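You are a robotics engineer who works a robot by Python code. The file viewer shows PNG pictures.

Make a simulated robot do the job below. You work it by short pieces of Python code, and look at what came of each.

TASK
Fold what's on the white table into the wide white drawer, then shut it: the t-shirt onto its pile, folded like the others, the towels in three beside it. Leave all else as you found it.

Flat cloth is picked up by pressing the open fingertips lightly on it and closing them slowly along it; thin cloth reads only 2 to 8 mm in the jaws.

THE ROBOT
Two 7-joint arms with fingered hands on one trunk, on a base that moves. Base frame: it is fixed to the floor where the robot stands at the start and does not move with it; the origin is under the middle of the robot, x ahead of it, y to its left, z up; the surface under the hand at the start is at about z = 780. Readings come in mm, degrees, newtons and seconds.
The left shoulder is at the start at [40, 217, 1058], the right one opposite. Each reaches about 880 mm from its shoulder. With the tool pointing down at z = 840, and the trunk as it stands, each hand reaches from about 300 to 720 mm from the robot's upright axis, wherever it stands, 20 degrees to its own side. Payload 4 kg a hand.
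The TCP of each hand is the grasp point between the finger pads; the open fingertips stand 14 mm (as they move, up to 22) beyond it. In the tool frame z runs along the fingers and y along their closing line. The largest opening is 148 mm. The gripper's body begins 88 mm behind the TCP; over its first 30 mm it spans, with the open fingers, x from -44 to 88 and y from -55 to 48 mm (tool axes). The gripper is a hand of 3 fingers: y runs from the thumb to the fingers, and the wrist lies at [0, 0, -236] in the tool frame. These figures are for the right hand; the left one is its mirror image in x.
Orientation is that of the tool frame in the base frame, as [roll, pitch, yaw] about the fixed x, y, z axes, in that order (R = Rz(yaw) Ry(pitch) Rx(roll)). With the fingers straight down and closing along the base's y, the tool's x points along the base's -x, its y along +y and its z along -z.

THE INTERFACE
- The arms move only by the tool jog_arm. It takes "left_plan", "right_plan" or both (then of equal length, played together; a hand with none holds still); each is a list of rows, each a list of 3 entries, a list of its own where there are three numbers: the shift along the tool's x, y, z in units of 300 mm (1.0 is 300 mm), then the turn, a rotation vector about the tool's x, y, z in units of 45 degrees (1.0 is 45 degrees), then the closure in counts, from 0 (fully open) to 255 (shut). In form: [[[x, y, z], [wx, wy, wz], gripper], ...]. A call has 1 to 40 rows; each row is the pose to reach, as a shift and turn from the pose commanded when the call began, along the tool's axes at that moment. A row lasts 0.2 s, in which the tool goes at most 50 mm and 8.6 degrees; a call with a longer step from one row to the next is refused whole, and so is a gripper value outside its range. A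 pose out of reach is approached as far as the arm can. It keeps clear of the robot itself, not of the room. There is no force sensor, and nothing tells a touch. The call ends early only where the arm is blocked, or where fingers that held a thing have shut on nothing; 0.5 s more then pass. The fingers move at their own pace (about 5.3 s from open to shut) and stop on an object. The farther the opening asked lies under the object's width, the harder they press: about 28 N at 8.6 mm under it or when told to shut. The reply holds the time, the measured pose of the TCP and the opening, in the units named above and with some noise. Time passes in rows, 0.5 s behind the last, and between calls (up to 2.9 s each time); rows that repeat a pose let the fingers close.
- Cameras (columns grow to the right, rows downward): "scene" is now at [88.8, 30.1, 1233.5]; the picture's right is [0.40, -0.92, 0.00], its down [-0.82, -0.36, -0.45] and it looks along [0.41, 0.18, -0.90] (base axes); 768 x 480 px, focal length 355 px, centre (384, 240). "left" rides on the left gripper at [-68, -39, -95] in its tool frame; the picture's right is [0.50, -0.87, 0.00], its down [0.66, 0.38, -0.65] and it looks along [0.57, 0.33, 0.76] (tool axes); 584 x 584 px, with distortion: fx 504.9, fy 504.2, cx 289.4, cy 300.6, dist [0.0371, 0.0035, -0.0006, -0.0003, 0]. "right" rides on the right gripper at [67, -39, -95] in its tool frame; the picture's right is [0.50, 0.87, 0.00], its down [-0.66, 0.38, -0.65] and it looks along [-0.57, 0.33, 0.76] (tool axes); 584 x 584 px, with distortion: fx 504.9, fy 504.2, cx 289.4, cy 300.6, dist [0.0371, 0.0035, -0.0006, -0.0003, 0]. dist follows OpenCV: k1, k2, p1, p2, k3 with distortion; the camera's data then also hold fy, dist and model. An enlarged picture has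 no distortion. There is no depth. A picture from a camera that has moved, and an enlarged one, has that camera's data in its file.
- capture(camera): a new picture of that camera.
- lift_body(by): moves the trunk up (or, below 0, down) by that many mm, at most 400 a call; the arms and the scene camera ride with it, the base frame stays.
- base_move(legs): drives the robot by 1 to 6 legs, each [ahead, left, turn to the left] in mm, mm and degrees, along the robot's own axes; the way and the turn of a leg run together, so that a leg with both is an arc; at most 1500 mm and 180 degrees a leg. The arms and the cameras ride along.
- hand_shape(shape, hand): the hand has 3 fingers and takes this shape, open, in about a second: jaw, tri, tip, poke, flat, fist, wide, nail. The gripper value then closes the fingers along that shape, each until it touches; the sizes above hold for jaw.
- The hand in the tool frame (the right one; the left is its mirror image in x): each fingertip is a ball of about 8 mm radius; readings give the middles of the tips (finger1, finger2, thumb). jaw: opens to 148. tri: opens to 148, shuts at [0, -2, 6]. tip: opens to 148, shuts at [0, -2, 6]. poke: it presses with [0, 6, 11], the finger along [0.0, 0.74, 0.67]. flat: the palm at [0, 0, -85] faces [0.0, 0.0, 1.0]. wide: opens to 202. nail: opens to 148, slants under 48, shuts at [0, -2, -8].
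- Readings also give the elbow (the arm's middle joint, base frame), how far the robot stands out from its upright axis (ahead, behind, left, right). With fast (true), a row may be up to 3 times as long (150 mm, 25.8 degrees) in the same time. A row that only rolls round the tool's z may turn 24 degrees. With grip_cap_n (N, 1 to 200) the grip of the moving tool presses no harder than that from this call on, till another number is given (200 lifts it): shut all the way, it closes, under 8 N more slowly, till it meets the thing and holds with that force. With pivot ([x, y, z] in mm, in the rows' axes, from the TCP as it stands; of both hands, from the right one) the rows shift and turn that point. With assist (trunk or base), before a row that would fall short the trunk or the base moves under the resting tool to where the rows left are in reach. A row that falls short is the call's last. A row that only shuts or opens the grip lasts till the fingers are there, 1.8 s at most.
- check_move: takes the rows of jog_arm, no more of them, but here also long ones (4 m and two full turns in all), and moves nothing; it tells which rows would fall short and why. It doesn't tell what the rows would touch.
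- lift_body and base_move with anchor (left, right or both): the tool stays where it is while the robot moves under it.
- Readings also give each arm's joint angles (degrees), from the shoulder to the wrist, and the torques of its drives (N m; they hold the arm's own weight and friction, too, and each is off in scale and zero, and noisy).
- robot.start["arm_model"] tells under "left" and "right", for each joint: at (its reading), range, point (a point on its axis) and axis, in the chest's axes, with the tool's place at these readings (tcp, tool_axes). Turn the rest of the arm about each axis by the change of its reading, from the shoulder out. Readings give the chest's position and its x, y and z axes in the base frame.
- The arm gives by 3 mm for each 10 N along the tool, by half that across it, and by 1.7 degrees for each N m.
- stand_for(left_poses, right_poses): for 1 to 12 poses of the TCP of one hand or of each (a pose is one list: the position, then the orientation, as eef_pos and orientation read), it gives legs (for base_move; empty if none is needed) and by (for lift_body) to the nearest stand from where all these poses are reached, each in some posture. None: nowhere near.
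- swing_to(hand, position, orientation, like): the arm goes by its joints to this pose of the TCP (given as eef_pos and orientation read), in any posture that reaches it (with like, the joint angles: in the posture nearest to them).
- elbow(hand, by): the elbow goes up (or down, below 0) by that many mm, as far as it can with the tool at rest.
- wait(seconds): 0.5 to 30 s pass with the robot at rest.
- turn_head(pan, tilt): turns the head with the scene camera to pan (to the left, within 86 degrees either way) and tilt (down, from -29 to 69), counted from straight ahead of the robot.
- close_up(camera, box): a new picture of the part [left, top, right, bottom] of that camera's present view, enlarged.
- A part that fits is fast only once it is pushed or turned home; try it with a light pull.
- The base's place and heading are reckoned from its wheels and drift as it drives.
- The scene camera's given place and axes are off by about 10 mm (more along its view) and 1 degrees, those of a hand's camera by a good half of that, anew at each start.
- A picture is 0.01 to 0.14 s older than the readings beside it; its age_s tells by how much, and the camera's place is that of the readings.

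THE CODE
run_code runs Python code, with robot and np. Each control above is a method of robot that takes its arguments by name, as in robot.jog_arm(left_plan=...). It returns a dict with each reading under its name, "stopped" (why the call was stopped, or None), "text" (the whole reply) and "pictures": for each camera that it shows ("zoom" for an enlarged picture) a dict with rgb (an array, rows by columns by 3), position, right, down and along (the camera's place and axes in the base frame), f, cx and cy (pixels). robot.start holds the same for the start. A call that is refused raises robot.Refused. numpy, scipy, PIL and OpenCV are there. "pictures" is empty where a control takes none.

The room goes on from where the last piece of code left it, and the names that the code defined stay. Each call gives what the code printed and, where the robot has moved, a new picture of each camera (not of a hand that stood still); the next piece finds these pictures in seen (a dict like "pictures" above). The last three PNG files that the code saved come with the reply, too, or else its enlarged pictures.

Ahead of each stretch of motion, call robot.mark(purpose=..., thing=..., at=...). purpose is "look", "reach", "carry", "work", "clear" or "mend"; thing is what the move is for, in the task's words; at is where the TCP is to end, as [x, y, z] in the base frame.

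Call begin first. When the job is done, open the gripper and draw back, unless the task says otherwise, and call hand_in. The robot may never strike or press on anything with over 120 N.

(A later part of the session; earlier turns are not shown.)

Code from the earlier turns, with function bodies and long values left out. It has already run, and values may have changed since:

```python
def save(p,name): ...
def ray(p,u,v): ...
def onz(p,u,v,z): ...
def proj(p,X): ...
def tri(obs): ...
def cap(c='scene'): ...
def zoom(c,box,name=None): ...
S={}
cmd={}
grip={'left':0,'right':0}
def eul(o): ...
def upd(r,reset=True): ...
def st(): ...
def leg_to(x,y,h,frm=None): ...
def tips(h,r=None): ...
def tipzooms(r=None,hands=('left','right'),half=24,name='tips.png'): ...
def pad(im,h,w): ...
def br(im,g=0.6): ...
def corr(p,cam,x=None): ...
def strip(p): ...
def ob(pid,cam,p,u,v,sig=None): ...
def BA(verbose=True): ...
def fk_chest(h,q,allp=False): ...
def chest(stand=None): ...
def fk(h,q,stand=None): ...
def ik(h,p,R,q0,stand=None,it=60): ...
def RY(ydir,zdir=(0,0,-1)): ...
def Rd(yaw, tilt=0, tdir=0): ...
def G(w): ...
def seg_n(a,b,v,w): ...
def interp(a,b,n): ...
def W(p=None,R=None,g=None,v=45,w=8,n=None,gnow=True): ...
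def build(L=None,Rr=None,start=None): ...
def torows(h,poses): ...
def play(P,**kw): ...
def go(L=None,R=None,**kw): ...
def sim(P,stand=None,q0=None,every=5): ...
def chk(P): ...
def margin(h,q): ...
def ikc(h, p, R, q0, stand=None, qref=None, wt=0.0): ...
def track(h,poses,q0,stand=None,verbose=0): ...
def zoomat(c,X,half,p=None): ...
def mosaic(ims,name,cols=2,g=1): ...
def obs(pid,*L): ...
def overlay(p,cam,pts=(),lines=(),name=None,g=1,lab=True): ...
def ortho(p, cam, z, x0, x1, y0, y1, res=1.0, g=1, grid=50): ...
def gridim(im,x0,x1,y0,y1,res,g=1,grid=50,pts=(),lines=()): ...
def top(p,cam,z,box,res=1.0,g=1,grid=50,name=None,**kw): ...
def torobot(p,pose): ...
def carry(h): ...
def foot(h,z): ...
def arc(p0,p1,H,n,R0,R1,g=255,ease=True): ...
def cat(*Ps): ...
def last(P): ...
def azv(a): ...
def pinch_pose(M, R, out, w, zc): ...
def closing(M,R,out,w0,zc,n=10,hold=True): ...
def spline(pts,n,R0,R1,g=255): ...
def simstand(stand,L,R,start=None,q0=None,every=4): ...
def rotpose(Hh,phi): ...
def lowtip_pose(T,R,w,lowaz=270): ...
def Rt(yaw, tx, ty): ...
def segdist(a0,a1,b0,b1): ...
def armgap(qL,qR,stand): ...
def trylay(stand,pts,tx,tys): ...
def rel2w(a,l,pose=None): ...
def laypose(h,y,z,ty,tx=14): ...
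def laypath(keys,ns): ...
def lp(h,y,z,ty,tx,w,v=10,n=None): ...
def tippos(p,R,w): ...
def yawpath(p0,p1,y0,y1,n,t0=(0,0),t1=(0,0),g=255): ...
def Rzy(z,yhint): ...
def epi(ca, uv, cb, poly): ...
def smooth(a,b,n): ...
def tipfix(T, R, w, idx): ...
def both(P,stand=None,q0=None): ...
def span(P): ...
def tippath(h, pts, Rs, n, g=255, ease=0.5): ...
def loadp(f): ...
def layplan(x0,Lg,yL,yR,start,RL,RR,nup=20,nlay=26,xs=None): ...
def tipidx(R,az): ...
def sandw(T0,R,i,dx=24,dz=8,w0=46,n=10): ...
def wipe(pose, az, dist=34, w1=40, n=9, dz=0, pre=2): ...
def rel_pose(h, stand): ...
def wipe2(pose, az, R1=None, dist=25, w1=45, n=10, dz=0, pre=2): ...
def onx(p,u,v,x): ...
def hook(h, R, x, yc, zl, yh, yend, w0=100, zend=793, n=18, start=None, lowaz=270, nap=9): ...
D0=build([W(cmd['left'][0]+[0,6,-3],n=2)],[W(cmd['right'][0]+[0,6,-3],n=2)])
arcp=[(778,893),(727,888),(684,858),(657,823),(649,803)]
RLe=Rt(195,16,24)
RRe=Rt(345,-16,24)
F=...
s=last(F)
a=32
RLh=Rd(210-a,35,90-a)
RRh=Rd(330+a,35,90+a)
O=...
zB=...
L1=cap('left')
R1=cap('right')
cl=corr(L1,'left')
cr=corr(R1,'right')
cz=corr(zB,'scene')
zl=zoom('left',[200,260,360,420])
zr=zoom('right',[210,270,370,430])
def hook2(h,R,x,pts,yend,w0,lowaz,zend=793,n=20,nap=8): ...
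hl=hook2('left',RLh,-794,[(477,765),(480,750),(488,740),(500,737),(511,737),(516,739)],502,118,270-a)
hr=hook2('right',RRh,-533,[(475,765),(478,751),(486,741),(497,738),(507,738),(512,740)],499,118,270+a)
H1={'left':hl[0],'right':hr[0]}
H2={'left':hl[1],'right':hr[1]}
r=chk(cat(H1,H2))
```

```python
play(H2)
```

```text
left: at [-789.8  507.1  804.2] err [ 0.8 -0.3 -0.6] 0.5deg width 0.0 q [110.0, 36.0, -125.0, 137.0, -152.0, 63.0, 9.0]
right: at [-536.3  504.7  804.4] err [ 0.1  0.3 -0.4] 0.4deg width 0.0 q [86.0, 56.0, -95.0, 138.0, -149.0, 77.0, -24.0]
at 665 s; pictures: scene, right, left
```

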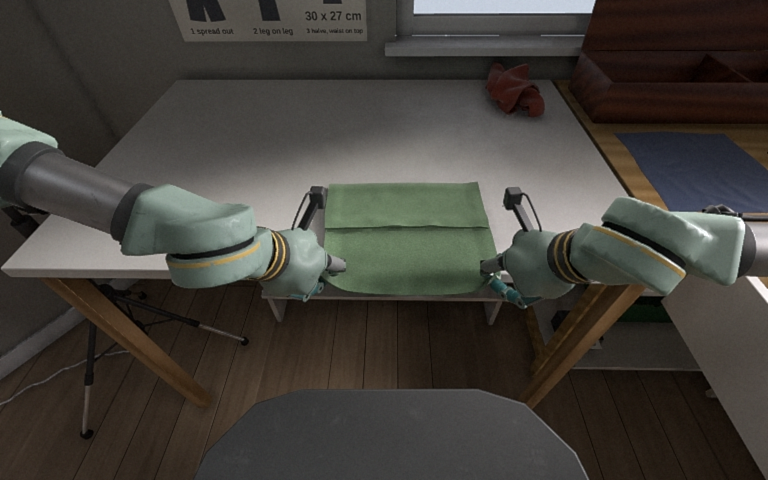

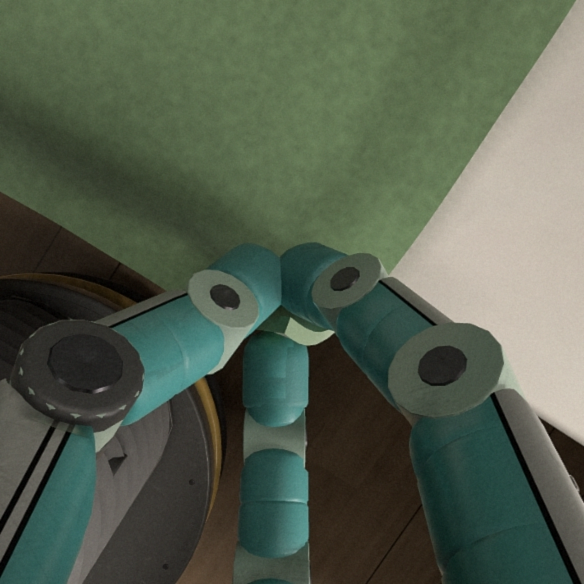

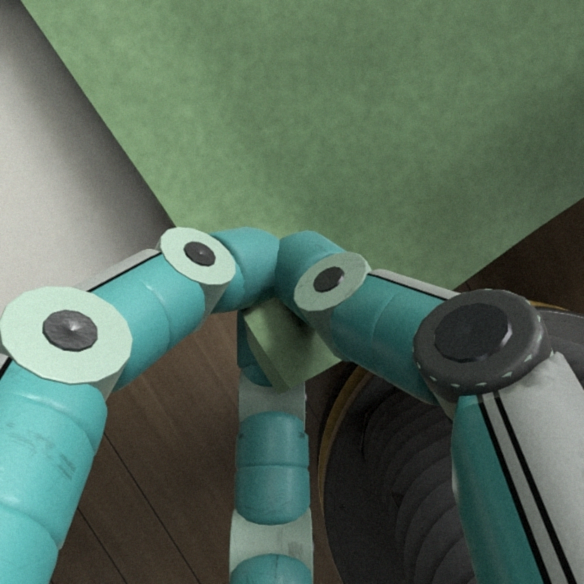

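```python
print(S['right_fingertips'],S['left_fingertips'])
zr=zoom('right',[200,220,400,420]);zs=zoom('scene',[455,245,551,305]);zs2=zoom('scene',[290,245,386,305]);mosaic([zr,zs,zs2],'m.png',g=0.6)
```

```text
[[6.2, 5.9, 8.8], [-17.7, 10.8, 6.1], [-0.1, -5.7, 8.4]] [[-4.8, 3.1, 7.5], [9.6, 8.0, 7.1], [0.0, -4.9, 6.8]]
cell 768 584
at 666 s; pictures: m.png
```

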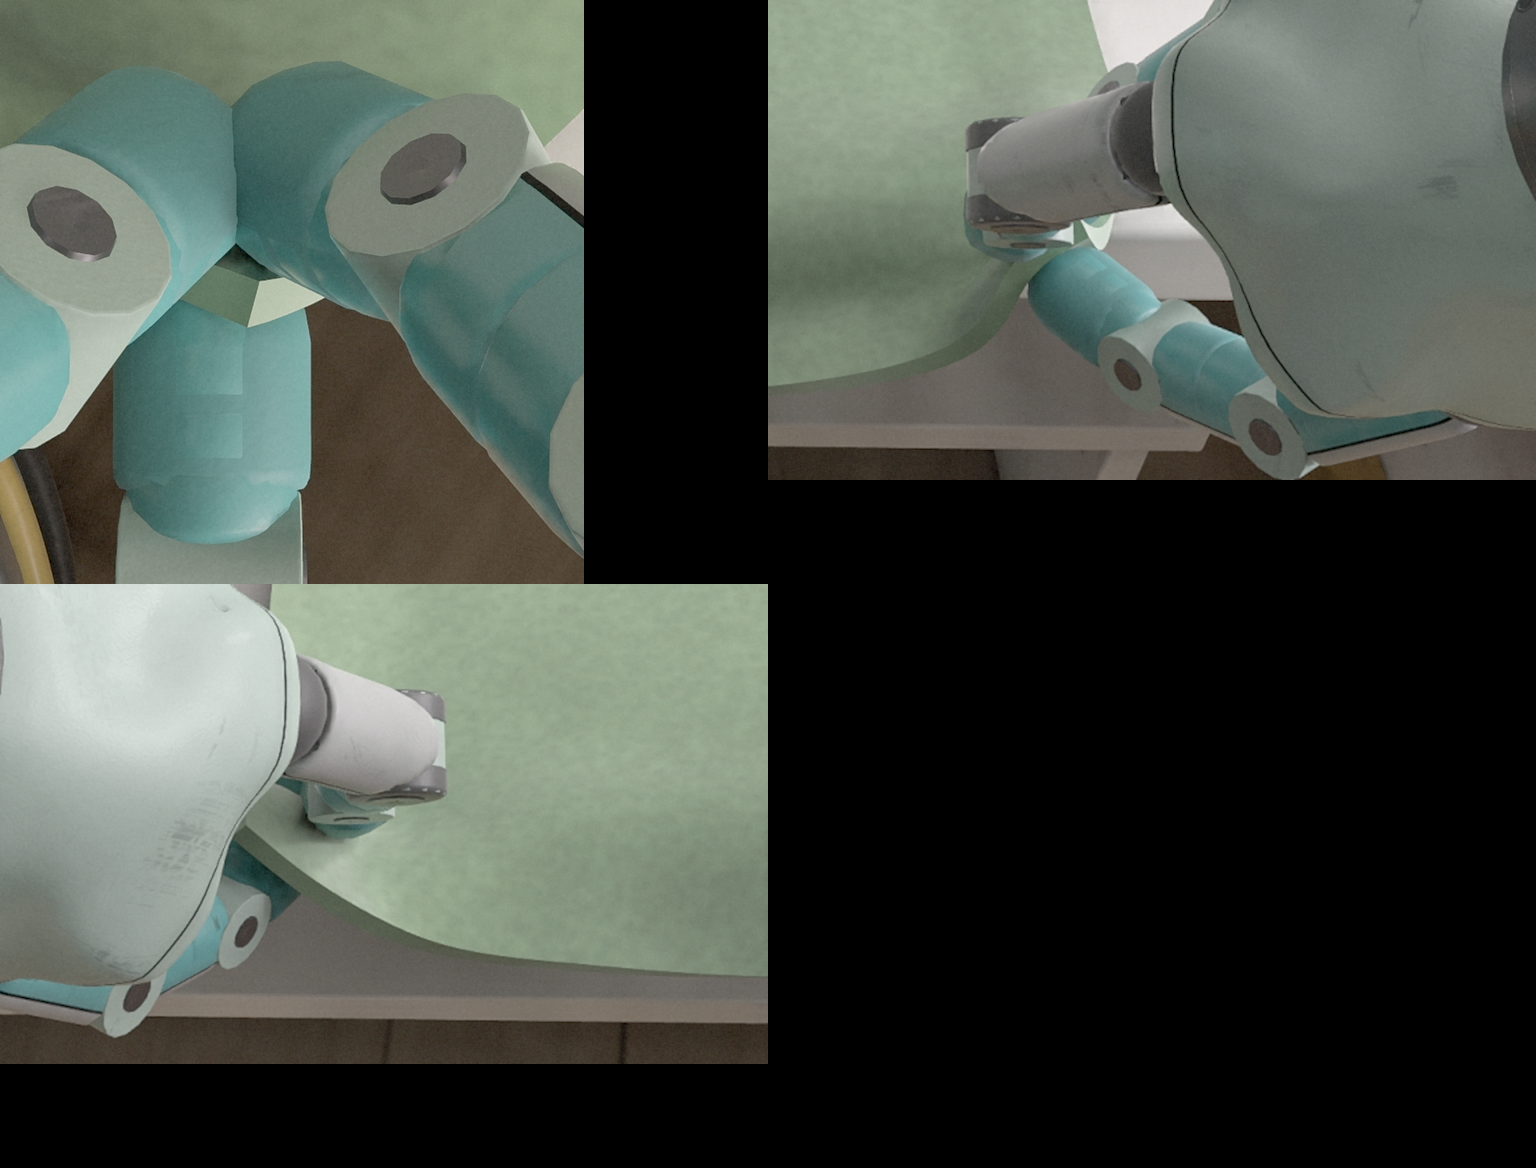

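```python
upd(dict(S))
RLe=Rt(200,14,6);RRe=Rt(340,-14,6)
F={'left':tippath('left',[(-791,520,835),(-794,558,878),(-796,612,895),(-796,664,881),(-796,700,846),(-796,714,808)],[(1,RLe)],22),
   'right':tippath('right',[(-535,515,837),(-532,553,884),(-530,611,903),(-529,668,887),(-529,707,849),(-529,720,808)],[(1,RRe)],22)}
Wp={'left':wipe2(F['left'][-1],90,Rt(200,12,14),dist=24,w1=36,dz=0,n=8),'right':wipe2(F['right'][-1],90,Rt(340,-12,14),dist=18,w1=36,dz=0,n=8)}
Up=build([W(Wp['left'][-1][0]+[0,4,36],v=14),W([-860,640,930],Rt(210,10,10),v=30)],[W(Wp['right'][-1][0]+[0,4,36],v=14),W([-430,620,960],Rt(310,-10,10),v=30)],start=last(Wp))
print(span(F));both(cat(F,Wp,Up));r=chk(cat(F,Wp,Up))
if 'every row' in r['text']:
    robot.mark(purpose='work',thing='green towel',at=[-796,714,814]);r=play(F)
    zB=zoom('scene',[280,130,536,290]);save(zB,'a.png')
```

```text
[251, 253, 255, 256, 258, 260, 261, 262, 264, 265, 266, 267, 267, 267, 267, 267, 267, 267, 267, 267, 267, 267]
left err 0 margin 9 [115, 33, -111, 84, -94, 85, -38] | right err 0 margin 7 [115, 45, -104, 85, -102, 98, -31] | gap 304
every row is in reach
left fingertips at the last pose, as now bent (base frame): [[-865.0, 644.0, 923.0], [-862.0, 629.0, 921.0], [-856.0, 643.0, 925.0]]
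right fingertips at the last pose, as now bent (base frame): [[-424.0, 622.0, 950.0], [-437.0, 608.0, 951.0], [-435.0, 626.0, 952.0]]
left: at [-798.   713.9  814.9] err [-0.6  0.5  1.1] 0.2deg width 0.0 q [102.0, 16.0, -117.0, 57.0, -80.0, 76.0, -58.0]
right: at [-527.5  719.8  813.2] err [ 0.1  0.4 -0.6] 0.4deg width 0.0 q [92.0, 24.0, -93.0, 55.0, -105.0, 92.0, -68.0]
at 671 s; pictures: scene, right, left, a.png
```

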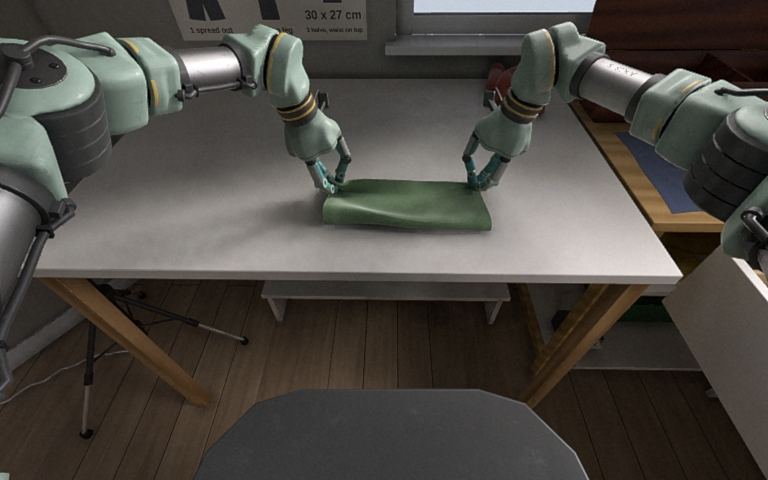

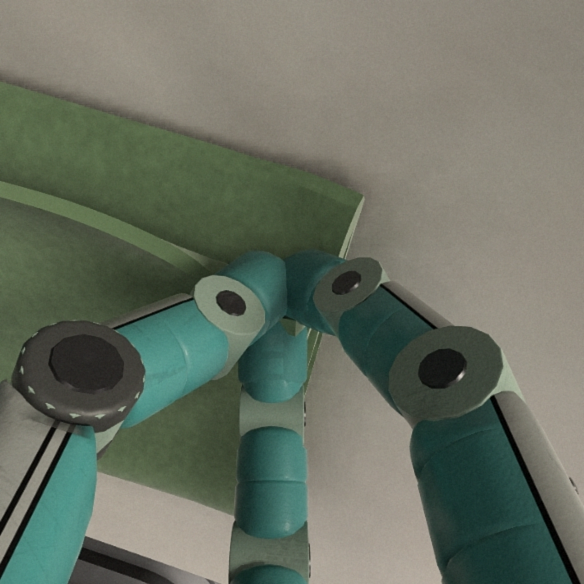

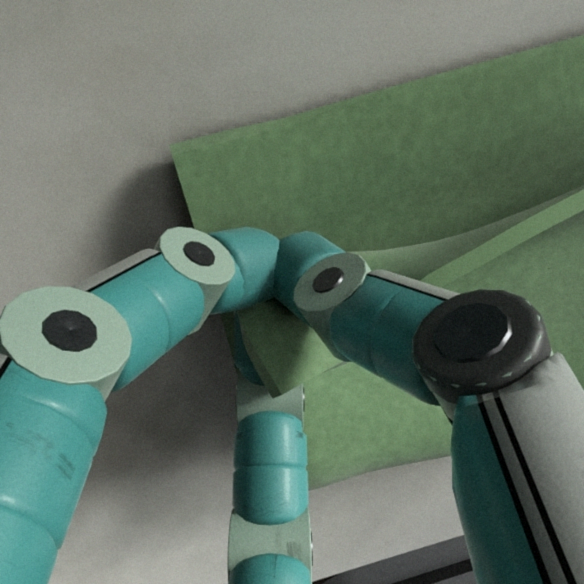

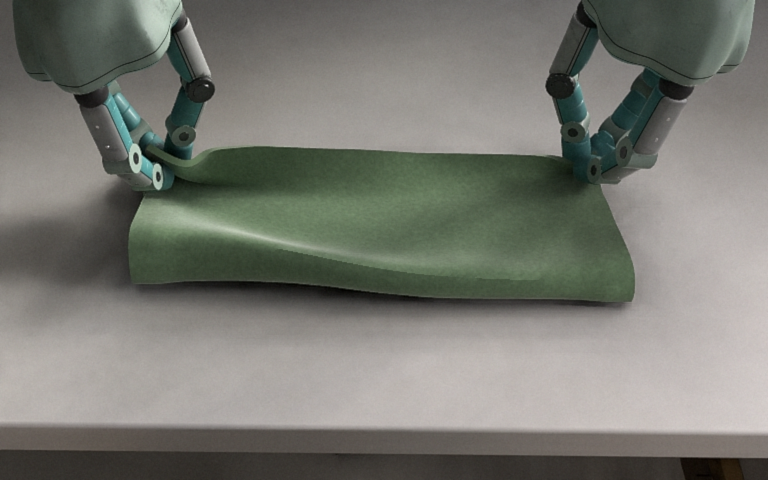

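```python
B0=build([W(cmd['left'][0]+[0,-8,-2],n=2)],[W(cmd['right'][0]+[0,0,-2],n=2)]);s=last(B0)
Wp={'left':wipe2(s['left'],90,Rt(200,12,14),dist=18,w1=36,dz=1,n=8),'right':wipe2(s['right'],90,Rt(340,-12,14),dist=14,w1=36,dz=1,n=8)}
Up=build([W(Wp['left'][-1][0]+[0,4,36],v=14),W([-800,660,900],Rt(225,10,10),G(62),v=30)],[W(Wp['right'][-1][0]+[0,4,36],v=14),W([-400,560,980],Rt(300,-5,10),v=35)],start=last(Wp))
robot.mark(purpose='clear',thing='green towel',at=[-800,660,900]);play(cat(B0,Wp,Up),grip_cap_n=200)
zB=zoom('scene',[280,130,536,290]);save(zB,'a.png');top(zB,'scene',792,(-900,-450,500,820),0.6,name='top.png',g=0.7)
```

```text
left: at [-800.2  660.   900.6] err [-0.2  0.   0.6] 0.4deg width 61.4 q [117.0, 22.0, -120.0, 80.0, -83.0, 73.0, -17.0]
right: at [-399.3  560.5  979. ] err [ 0.7  0.5 -1. ] 0.2deg width 37.4 q [116.0, 54.0, -95.0, 99.0, -113.0, 113.0, -21.0]
at 676 s; pictures: scene, right, left, a.png, top.png
```

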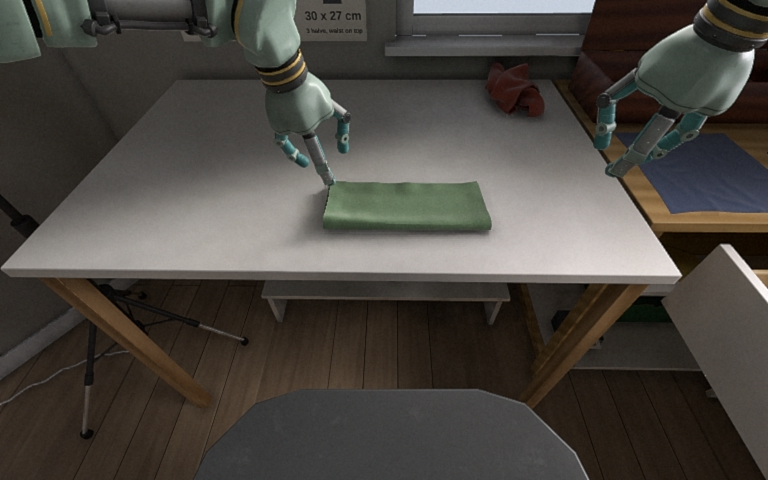

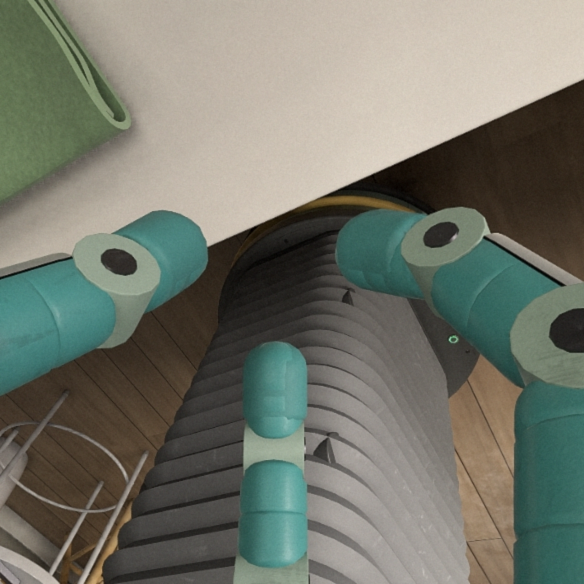

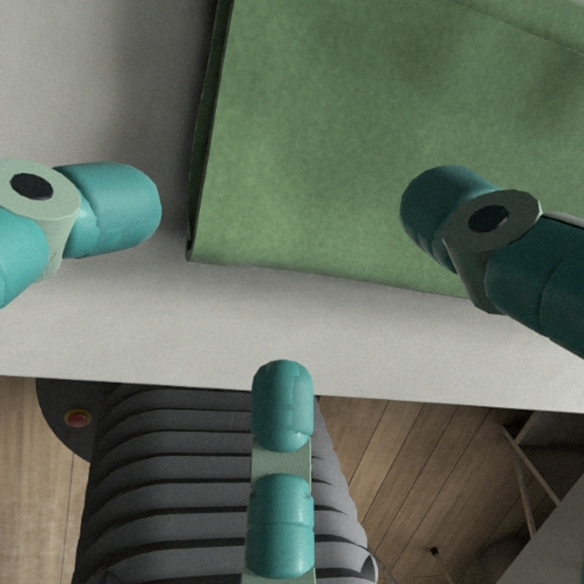

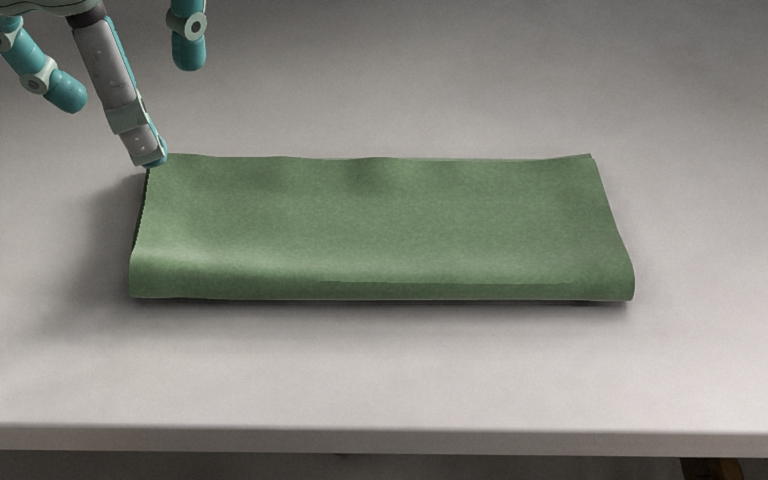

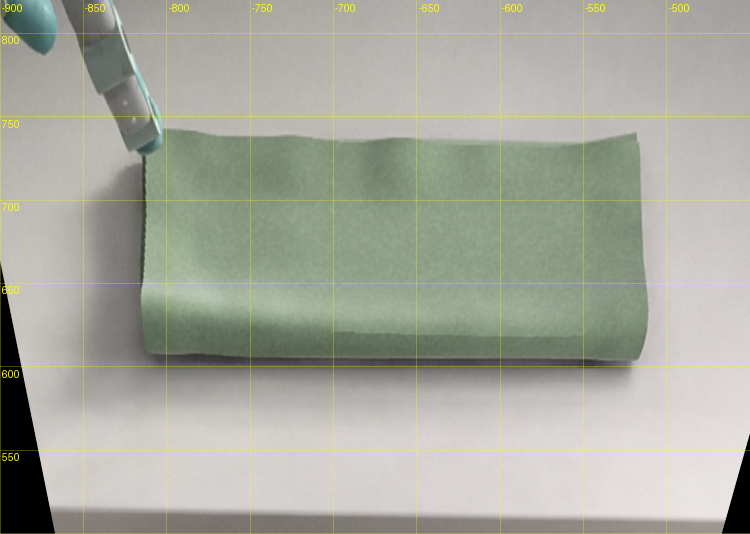

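```python
upd(dict(S))
C0=np.array([-665,671.]);C1=np.array([-680,633.]);off=np.array([-35,2.]);y0=170;ang=92
p0=C0+off
P=build([W([*p0,840],Rd(y0),G(76),v=22),W([*p0,812],v=12),W([*p0,801],v=5),W(n=1)],None)
n=20;rows=[]
for k in range(1,n+1):
    t=k/n;s=0.4*t+0.6*(1-np.cos(np.pi*min(1,t*1.1)))/2;s=min(1,s/1.0) if k<n else 1;u=t**2
    c=C0+(C1-C0)*u;a_=np.radians(ang*s);o=np.array([[np.cos(a_),-np.sin(a_)],[np.sin(a_),np.cos(a_)]])@off
    rows.append((np.array([*(c+o),801.]),Rd(y0+ang*s),G(76)))
P['left']+=rows
both(P);r=chk(P)
if 'every row' in r['text']:
    robot.mark(purpose='work',thing='green towel',at=rows[-1][0].round().tolist());play(P)
    zB=zoom('scene',[280,150,536,310]);top(zB,'scene',790,(-850,-500,440,820),0.6,name='top.png',g=0.7)
```

```text
left err 0 margin 21 [90, 7, -91, 73, -124, 108, 24] | 
every row is in reach
left fingertips at the last pose, as now bent (base frame): [[-717.0, 583.0, 796.0], [-650.0, 574.0, 796.0], [-676.0, 636.0, 796.0]]
left: at [-680.3  598.8  804.1] err [0.5 0.8 3.1] 0.2deg width 75.5 q [109.0, 1.0, -124.0, 74.0, -82.0, 77.0, 30.0]
at 684 s; pictures: scene, left, top.png
```

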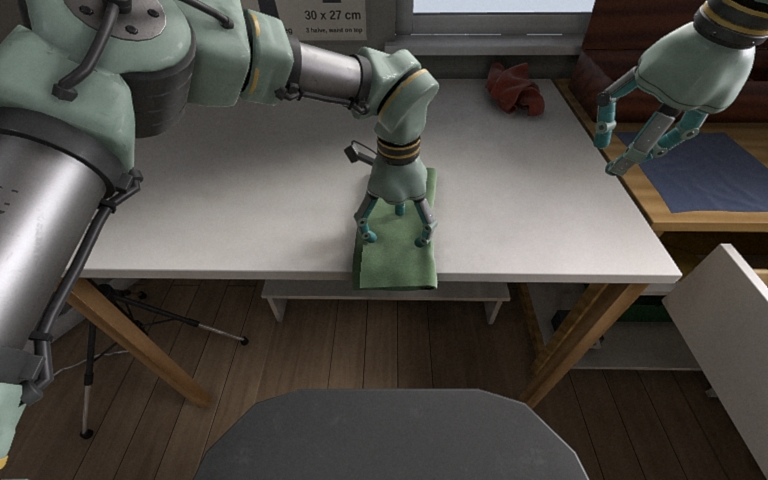

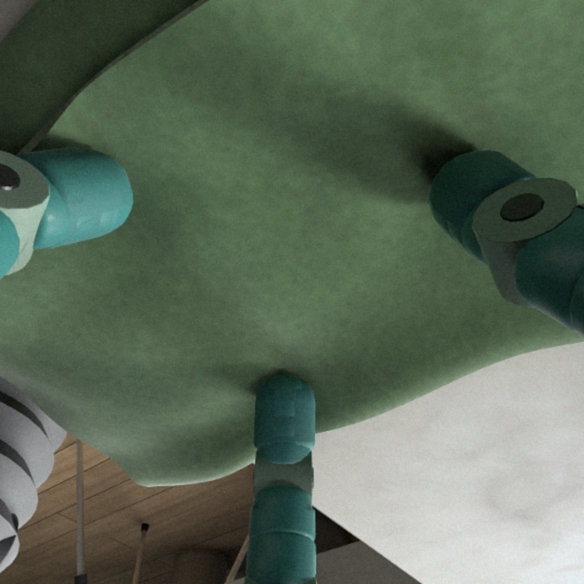

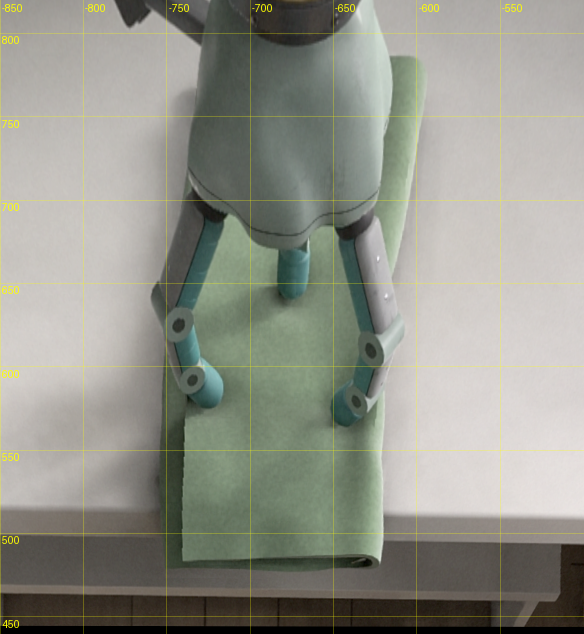

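```python
upd(dict(S))
aC=10;RC=Rd(210-aC,35,90-aC)
P={'left':tippath('left',[(-680,594,840),(-684,545,868),(-686,490,850)],[(0.25,cmd['left'][1]),(1,RC)],13,G(100))}
P['left']=[(p,R,G(76) if k<3 else g) for k,(p,R,g) in enumerate(P['left'])]
both(P);r=chk(P)
if 'every row' in r['text']:
    robot.mark(purpose='reach',thing='green towel',at=[-686,525,806]);play(P)
    zB=zoom('scene',[340,250,452,320]);L1=cap('left');mosaic([zB,L1],'m.png',g=0.6)
```

```text
left err 0 margin 13 [119, 8, -117, 131, -141, 82, 38] | 
every row is in reach
left fingertips at the last pose, as now bent (base frame): [[-722.0, 514.0, 861.0], [-692.0, 452.0, 822.0], [-644.0, 501.0, 861.0]]
Traceback (most recent call last):
  File "code210", line 7, in <module>
    robot.mark(purpose='reach',thing='green towel',at=[-686,525,806]);play(P)
                                                                      ~~~~^^^
  File "code11", line 63, in play
    r=robot.jog_arm(**{h+'_plan':torows(h,ps[i:i+sz]) for h,ps in P.items()},**kw)
Refused: row 6 steps farther than a row can; nothing moved
at 684 s; pictures: scene
```

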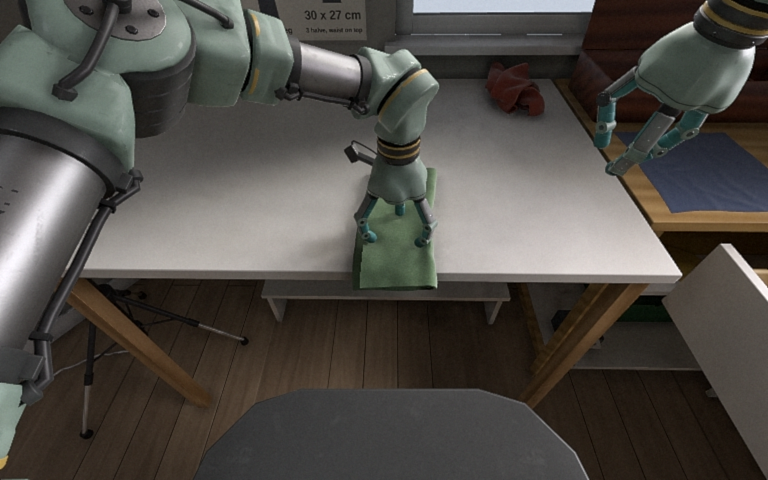

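```python
P={'left':tippath('left',[(-680,594,840),(-684,545,868),(-686,490,850)],[(0.18,cmd['left'][1]),(1,RC)],15,G(100),ease=0.2)}
P['left']=[(p,R,G(76) if k<3 else g) for k,(p,R,g) in enumerate(P['left'])]
play(P)
zB=zoom('scene',[340,250,452,320]);L1=cap('left');mosaic([zB,L1],'m.png',g=0.6)
```

```text
left: at [-686.9  485.   853.2] err [-0.3 -1.6 -1.7] 0.4deg width 99.2 q [130.0, 0.0, -128.0, 132.0, -136.0, 64.0, 54.0]
cell 768 584
at 687 s; pictures: scene, left, m.png
```

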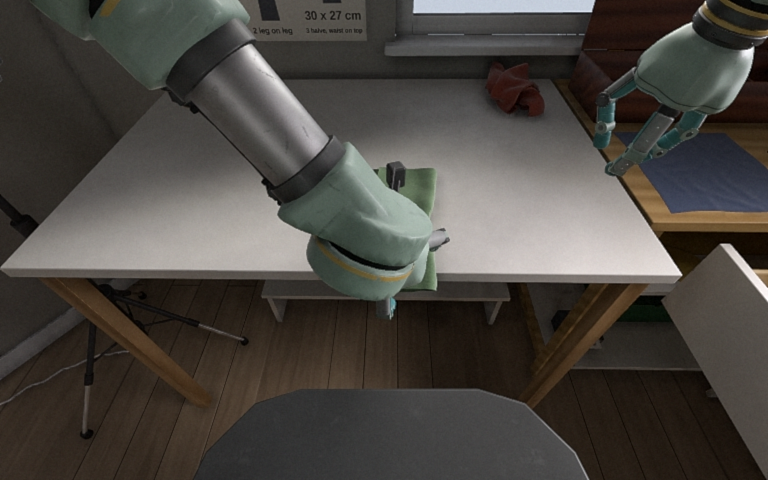

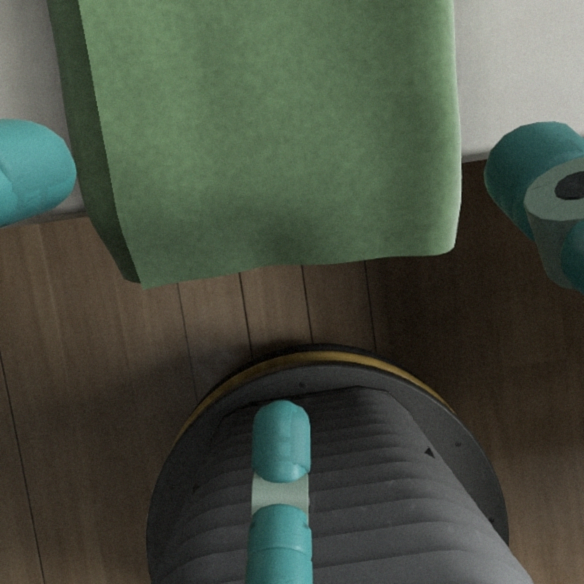

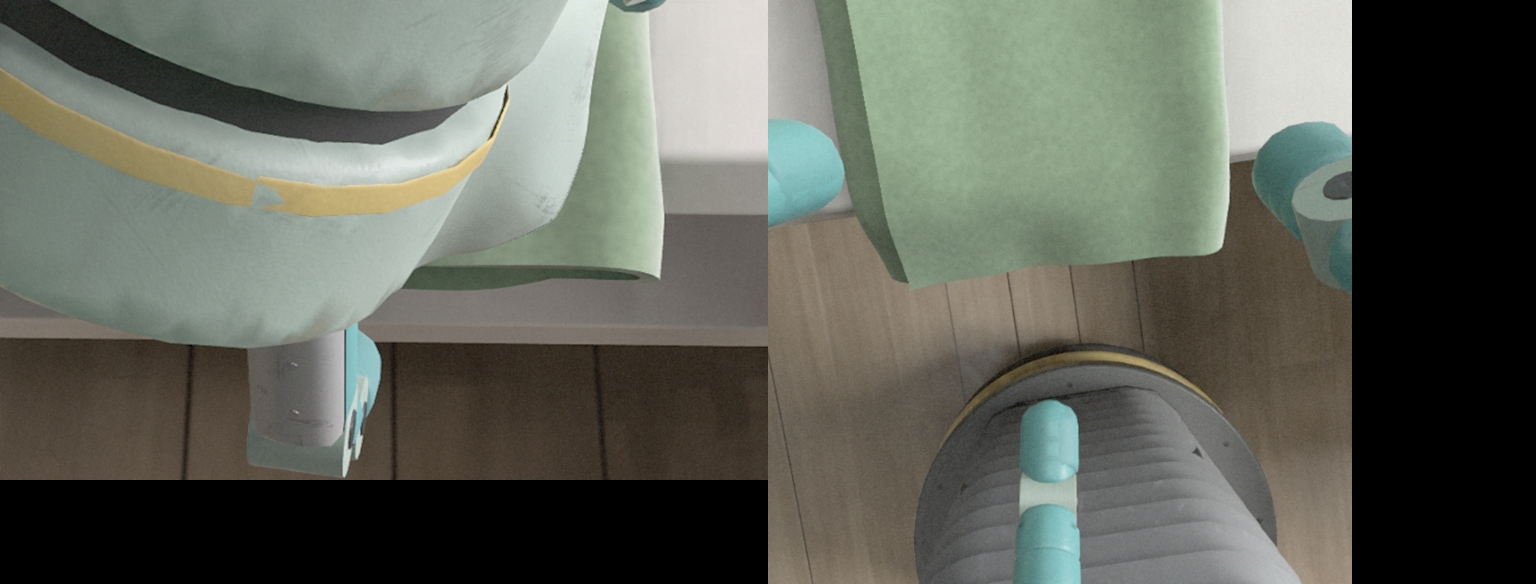

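```python
cz=corr(zB,'scene');cl=corr(L1,'left')
print('loop end',tri([(cz,660,277),(cl,453,250)]))
for uv in [(450,290),(450,266),(600,280)]: print(uv,[onz(cz,*uv,z).round() for z in(785,775,765,755,745)])
print([onz(cl,290,265,z).round() for z in(785,775,765,755,745)],onz(cl,145,288,780),onz(cl,124,279,770),'edge',onz(cl,60,218,778),onz(cl,475,160,778))
```

```text
loop end (array([-620.8,  486.4,  778.7]), [0.8, 0.8])
(450, 290) [array([-670.,  478.,  785.]), array([-669.,  485.,  775.]), array([-669.,  492.,  765.]), array([-668.,  498.,  755.]), array([-668.,  505.,  745.])]
(450, 266) [array([-670.,  485.,  785.]), array([-669.,  492.,  775.]), array([-669.,  498.,  765.]), array([-668.,  505.,  755.]), array([-667.,  512.,  745.])]
(600, 280) [array([-636.,  481.,  785.]), array([-635.,  488.,  775.]), array([-634.,  494.,  765.]), array([-632.,  501.,  755.]), array([-631.,  508.,  745.])]
[array([-684.,  491.,  785.]), array([-684.,  491.,  775.]), array([-684.,  490.,  765.]), array([-684.,  490.,  755.]), array([-684.,  490.,  745.])] [-740.9  490.9  780. ] [-751.6  495.5  770. ] edge [-768.5  522.6  778. ] [-607.4  519.2  778. ]
at 687 s; pictures: none, as the robot has not moved
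```

```python
upd(dict(S))
RC=Rd(210-aC,38,90-aC)
h1,h2=hook2('left',RC,-686,[(470,772),(474,756),(484,747),(497,745),(507,745),(512,747)],518,118,270-aC,zend=795,nap=6)
# keep clear of the table's face while rising, go in over the top at the end
i=tipidx(RC,270-aC);h2=[];n=20
for k in range(1,n+1):
    t=k/n;w=118*(1-t);z=747+48*min(1,t/0.85);y=np.interp(z,[747,752,784,795],[512,509,509,518])
    h2.append((tipfix([-686,y,z],RC,min(118,w+8),i),RC,G(w)))
h2+=[h2[-1]]*3
P={'left':h1+h2};both(P);r=chk(P)
if 'every row' in r['text']:
    play(P,grip_cap_n=22);zB=zoom('scene',[340,250,452,320]);L1=cap('left');mosaic([zB,L1],'m.png',g=0.6)
```

```text
left err 0 margin 12 [112, 6, -124, 126, -152, 80, 41] | 
every row is in reach
left fingertips at the last pose, as now bent (base frame): [[-730.0, 559.0, 820.0], [-693.0, 483.0, 767.0], [-631.0, 542.0, 820.0]]
left: at [-685.1  524.6  807.1] err [-0.2  0.5 -0.3] 0.3deg width 3.3 q [121.0, -0.0, -133.0, 126.0, -148.0, 68.0, 54.0]
cell 768 584
at 694 s; pictures: scene, left, m.png
```

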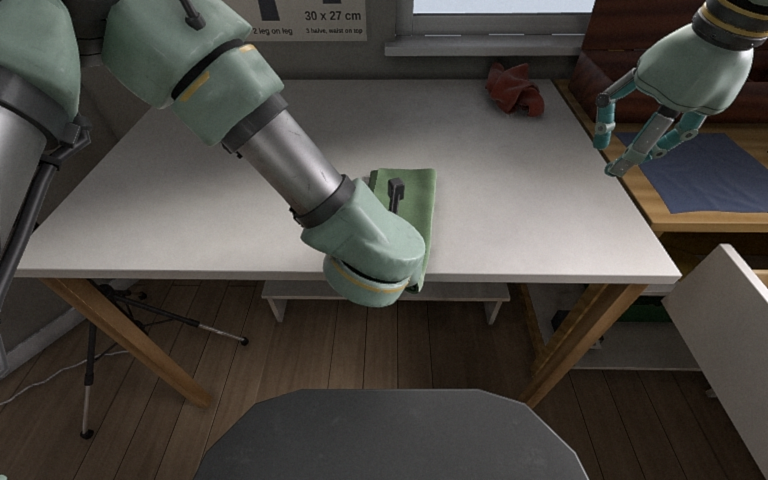

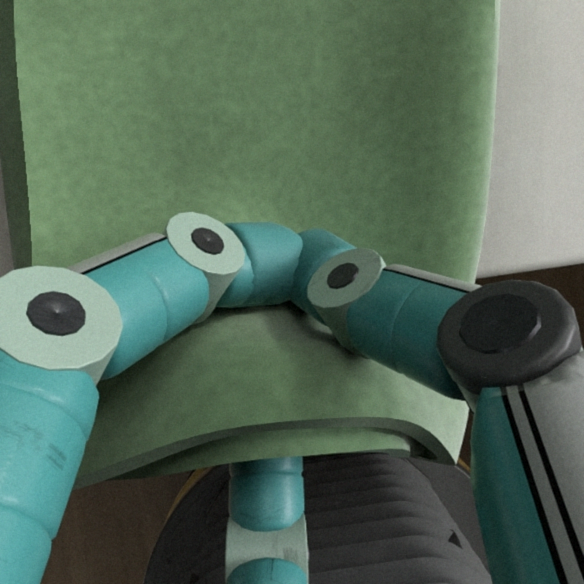

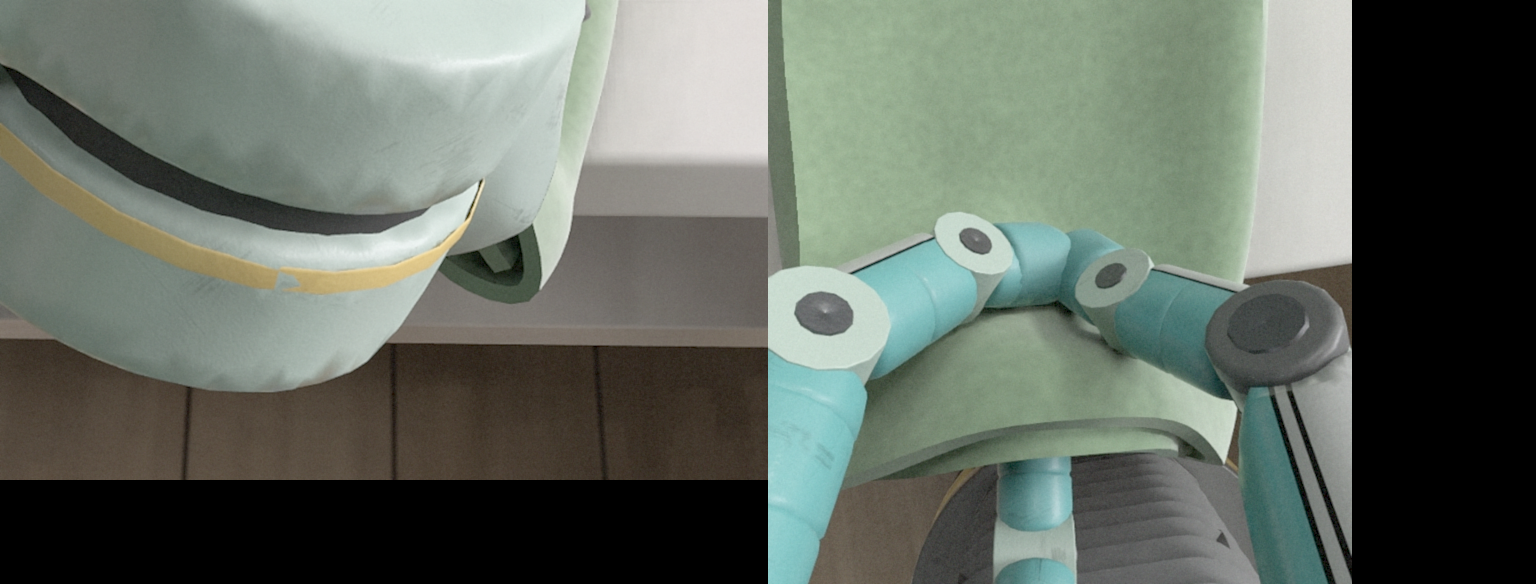

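```python
upd(dict(S))
P={'left':tippath('left',[(-684,548,880),(-685,580,1000),(-700,585,1100)],[(1,Rd(204,25,86))],15)};r=chk(P)
if 'every row' in r['text']:
    robot.mark(purpose='carry',thing='green towel',at=[45,440,640]);r=play(P)
    zA=zoom('scene',[290,10,514,150]);zB=zoom('scene',[290,110,514,250]);mosaic([zA,zB],'m.png',cols=1,g=0.6)
```

```text
every row is in reach
left fingertips at the last pose, as now bent (base frame): [[-701.0, 590.0, 1106.0], [-706.0, 573.0, 1095.0], [-694.0, 587.0, 1102.0]]
left: at [-700.8  582.5 1105.8] err [-0.6  0.   0.4] 0.3deg width 3.0 q [144.0, 8.0, -119.0, 85.0, -80.0, 83.0, -26.0]
cell 768 480
at 699 s; pictures: scene, left, m.png
```

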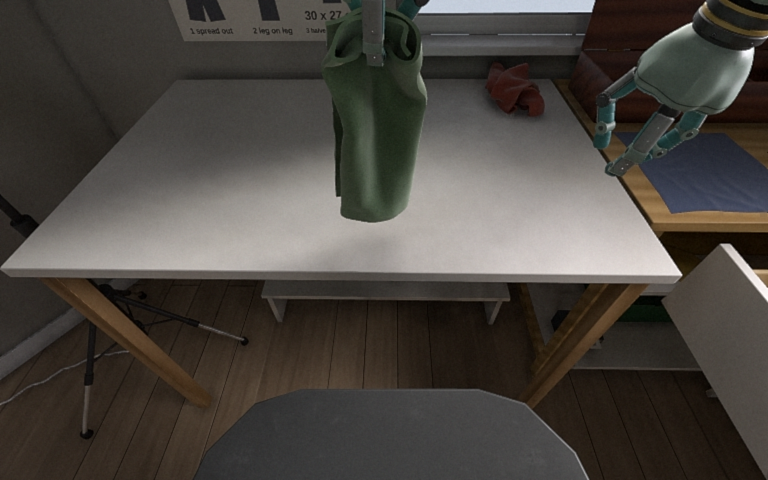

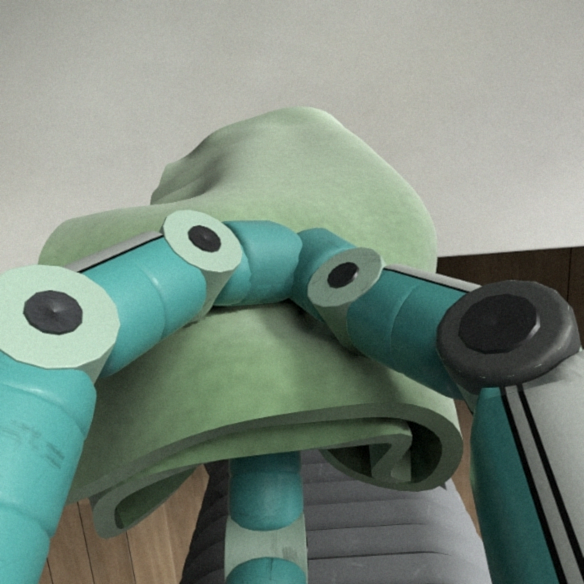

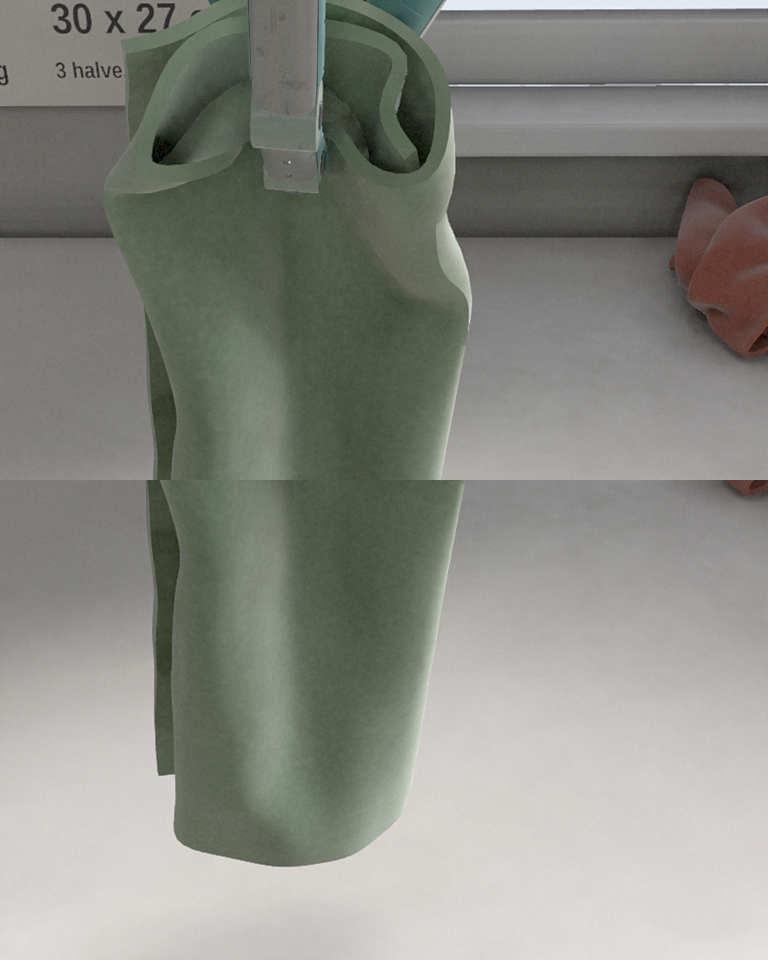

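```python
upd(robot.base_move(legs=[leg_to(-428,228,-2)]));print(S['robot x, y, heading'])
sc=cap('scene');zS=zoom('scene',[190,190,430,340]);top(zS,'scene',592,(-100,380,260,620),0.7,grid=50,name='top.png')
```

```text
[-430.6, 225.8, -0.6]
at 705 s; pictures: scene, right, left, top.png
```

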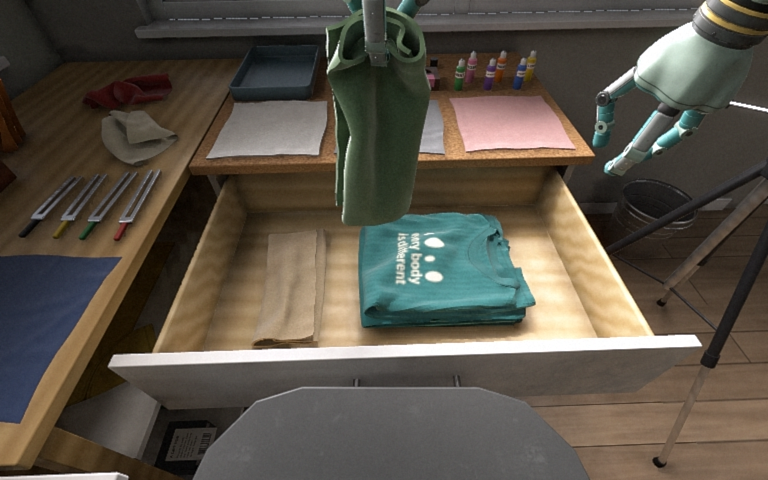

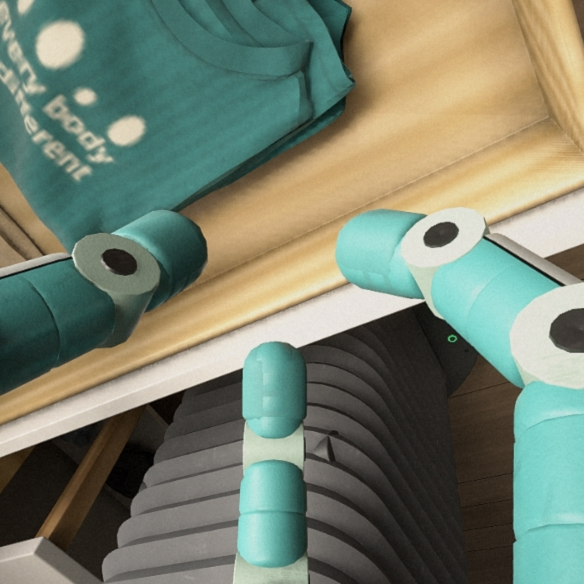

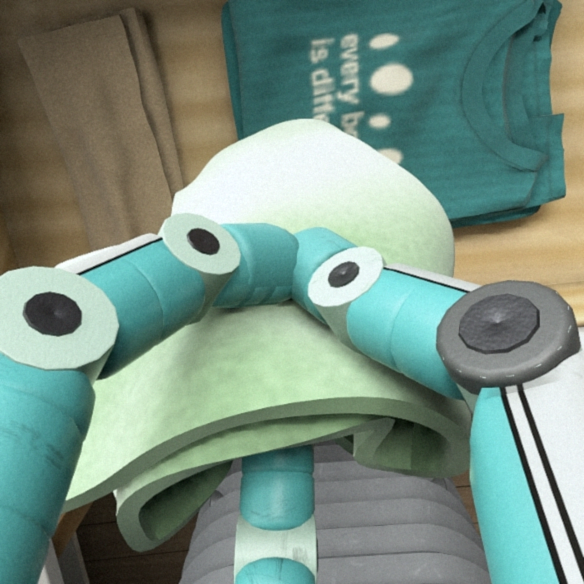

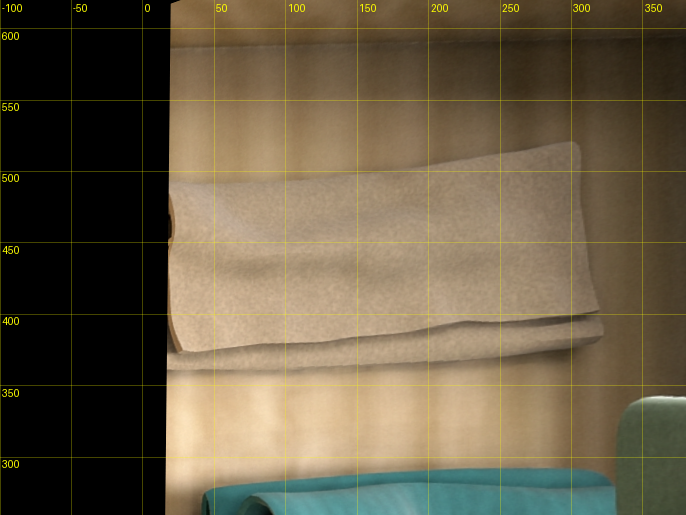

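```python
import inspect
print(cmd,grip)
c=cap('scene');save(c,'s.png');l=cap('left');save(l,'l.png');r_=cap('right');save(r_,'r.png')
```

```text
{'left': (array([ 101.1,  227.4, 1106.2]), Rotation.from_matrix(array([[-0.8, -0.4,  0.4],
                            [-0.4,  0.9, -0. ],
                            [-0.4, -0.2, -0.9]]))), 'right': (array([ 76.2, -74.2, 980.1]), Rotation.from_matrix(array([[ 0.5, -0.9,  0.2],
                            [-0.9, -0.5,  0.1],
                            [ 0. , -0.2, -1. ]])))} {'left': 255, 'right': 193}
at 708 s; pictures: s.png, l.png, r.png
```

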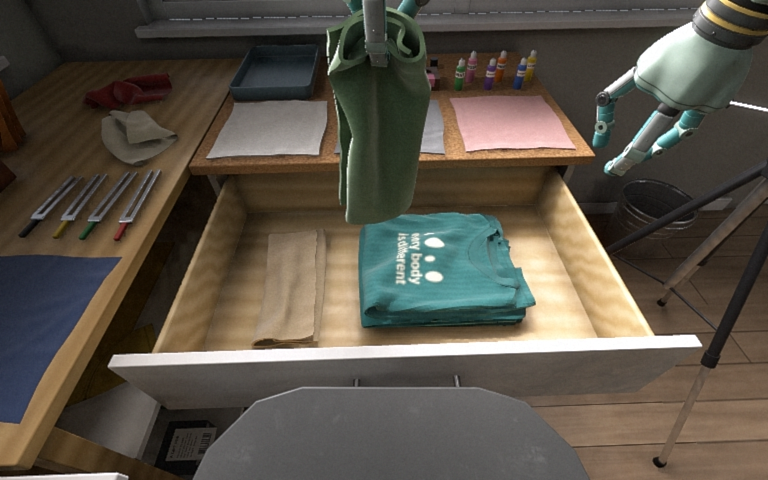

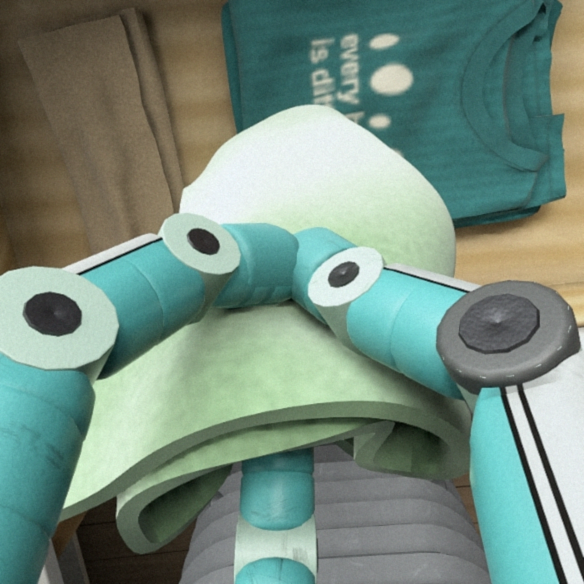

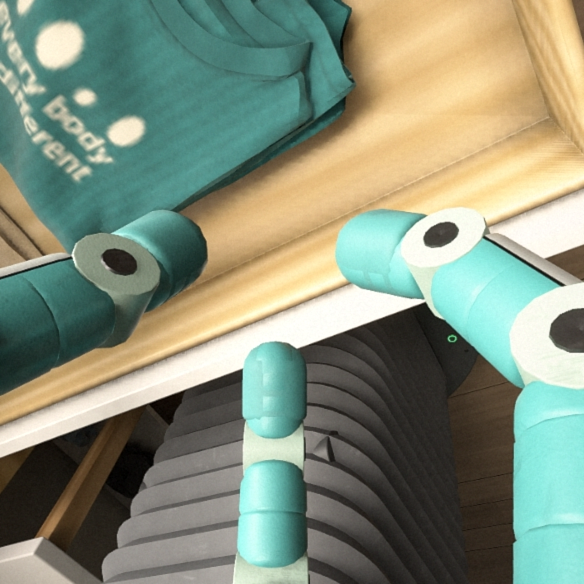

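```python
z=zoom('scene',[200,190,400,370],'z.png')
im=top(z,'scene',598,(-50,380,300,600),0.6,g=0.8,name='t.png')
im2=top(l,'left',598,(-50,380,300,600),0.6,g=0.7,name='t2.png')
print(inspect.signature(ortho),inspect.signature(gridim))
```

```text
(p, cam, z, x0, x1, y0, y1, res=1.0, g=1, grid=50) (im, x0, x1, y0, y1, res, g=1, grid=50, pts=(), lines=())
at 708 s; pictures: z.png, t.png, t2.png
```

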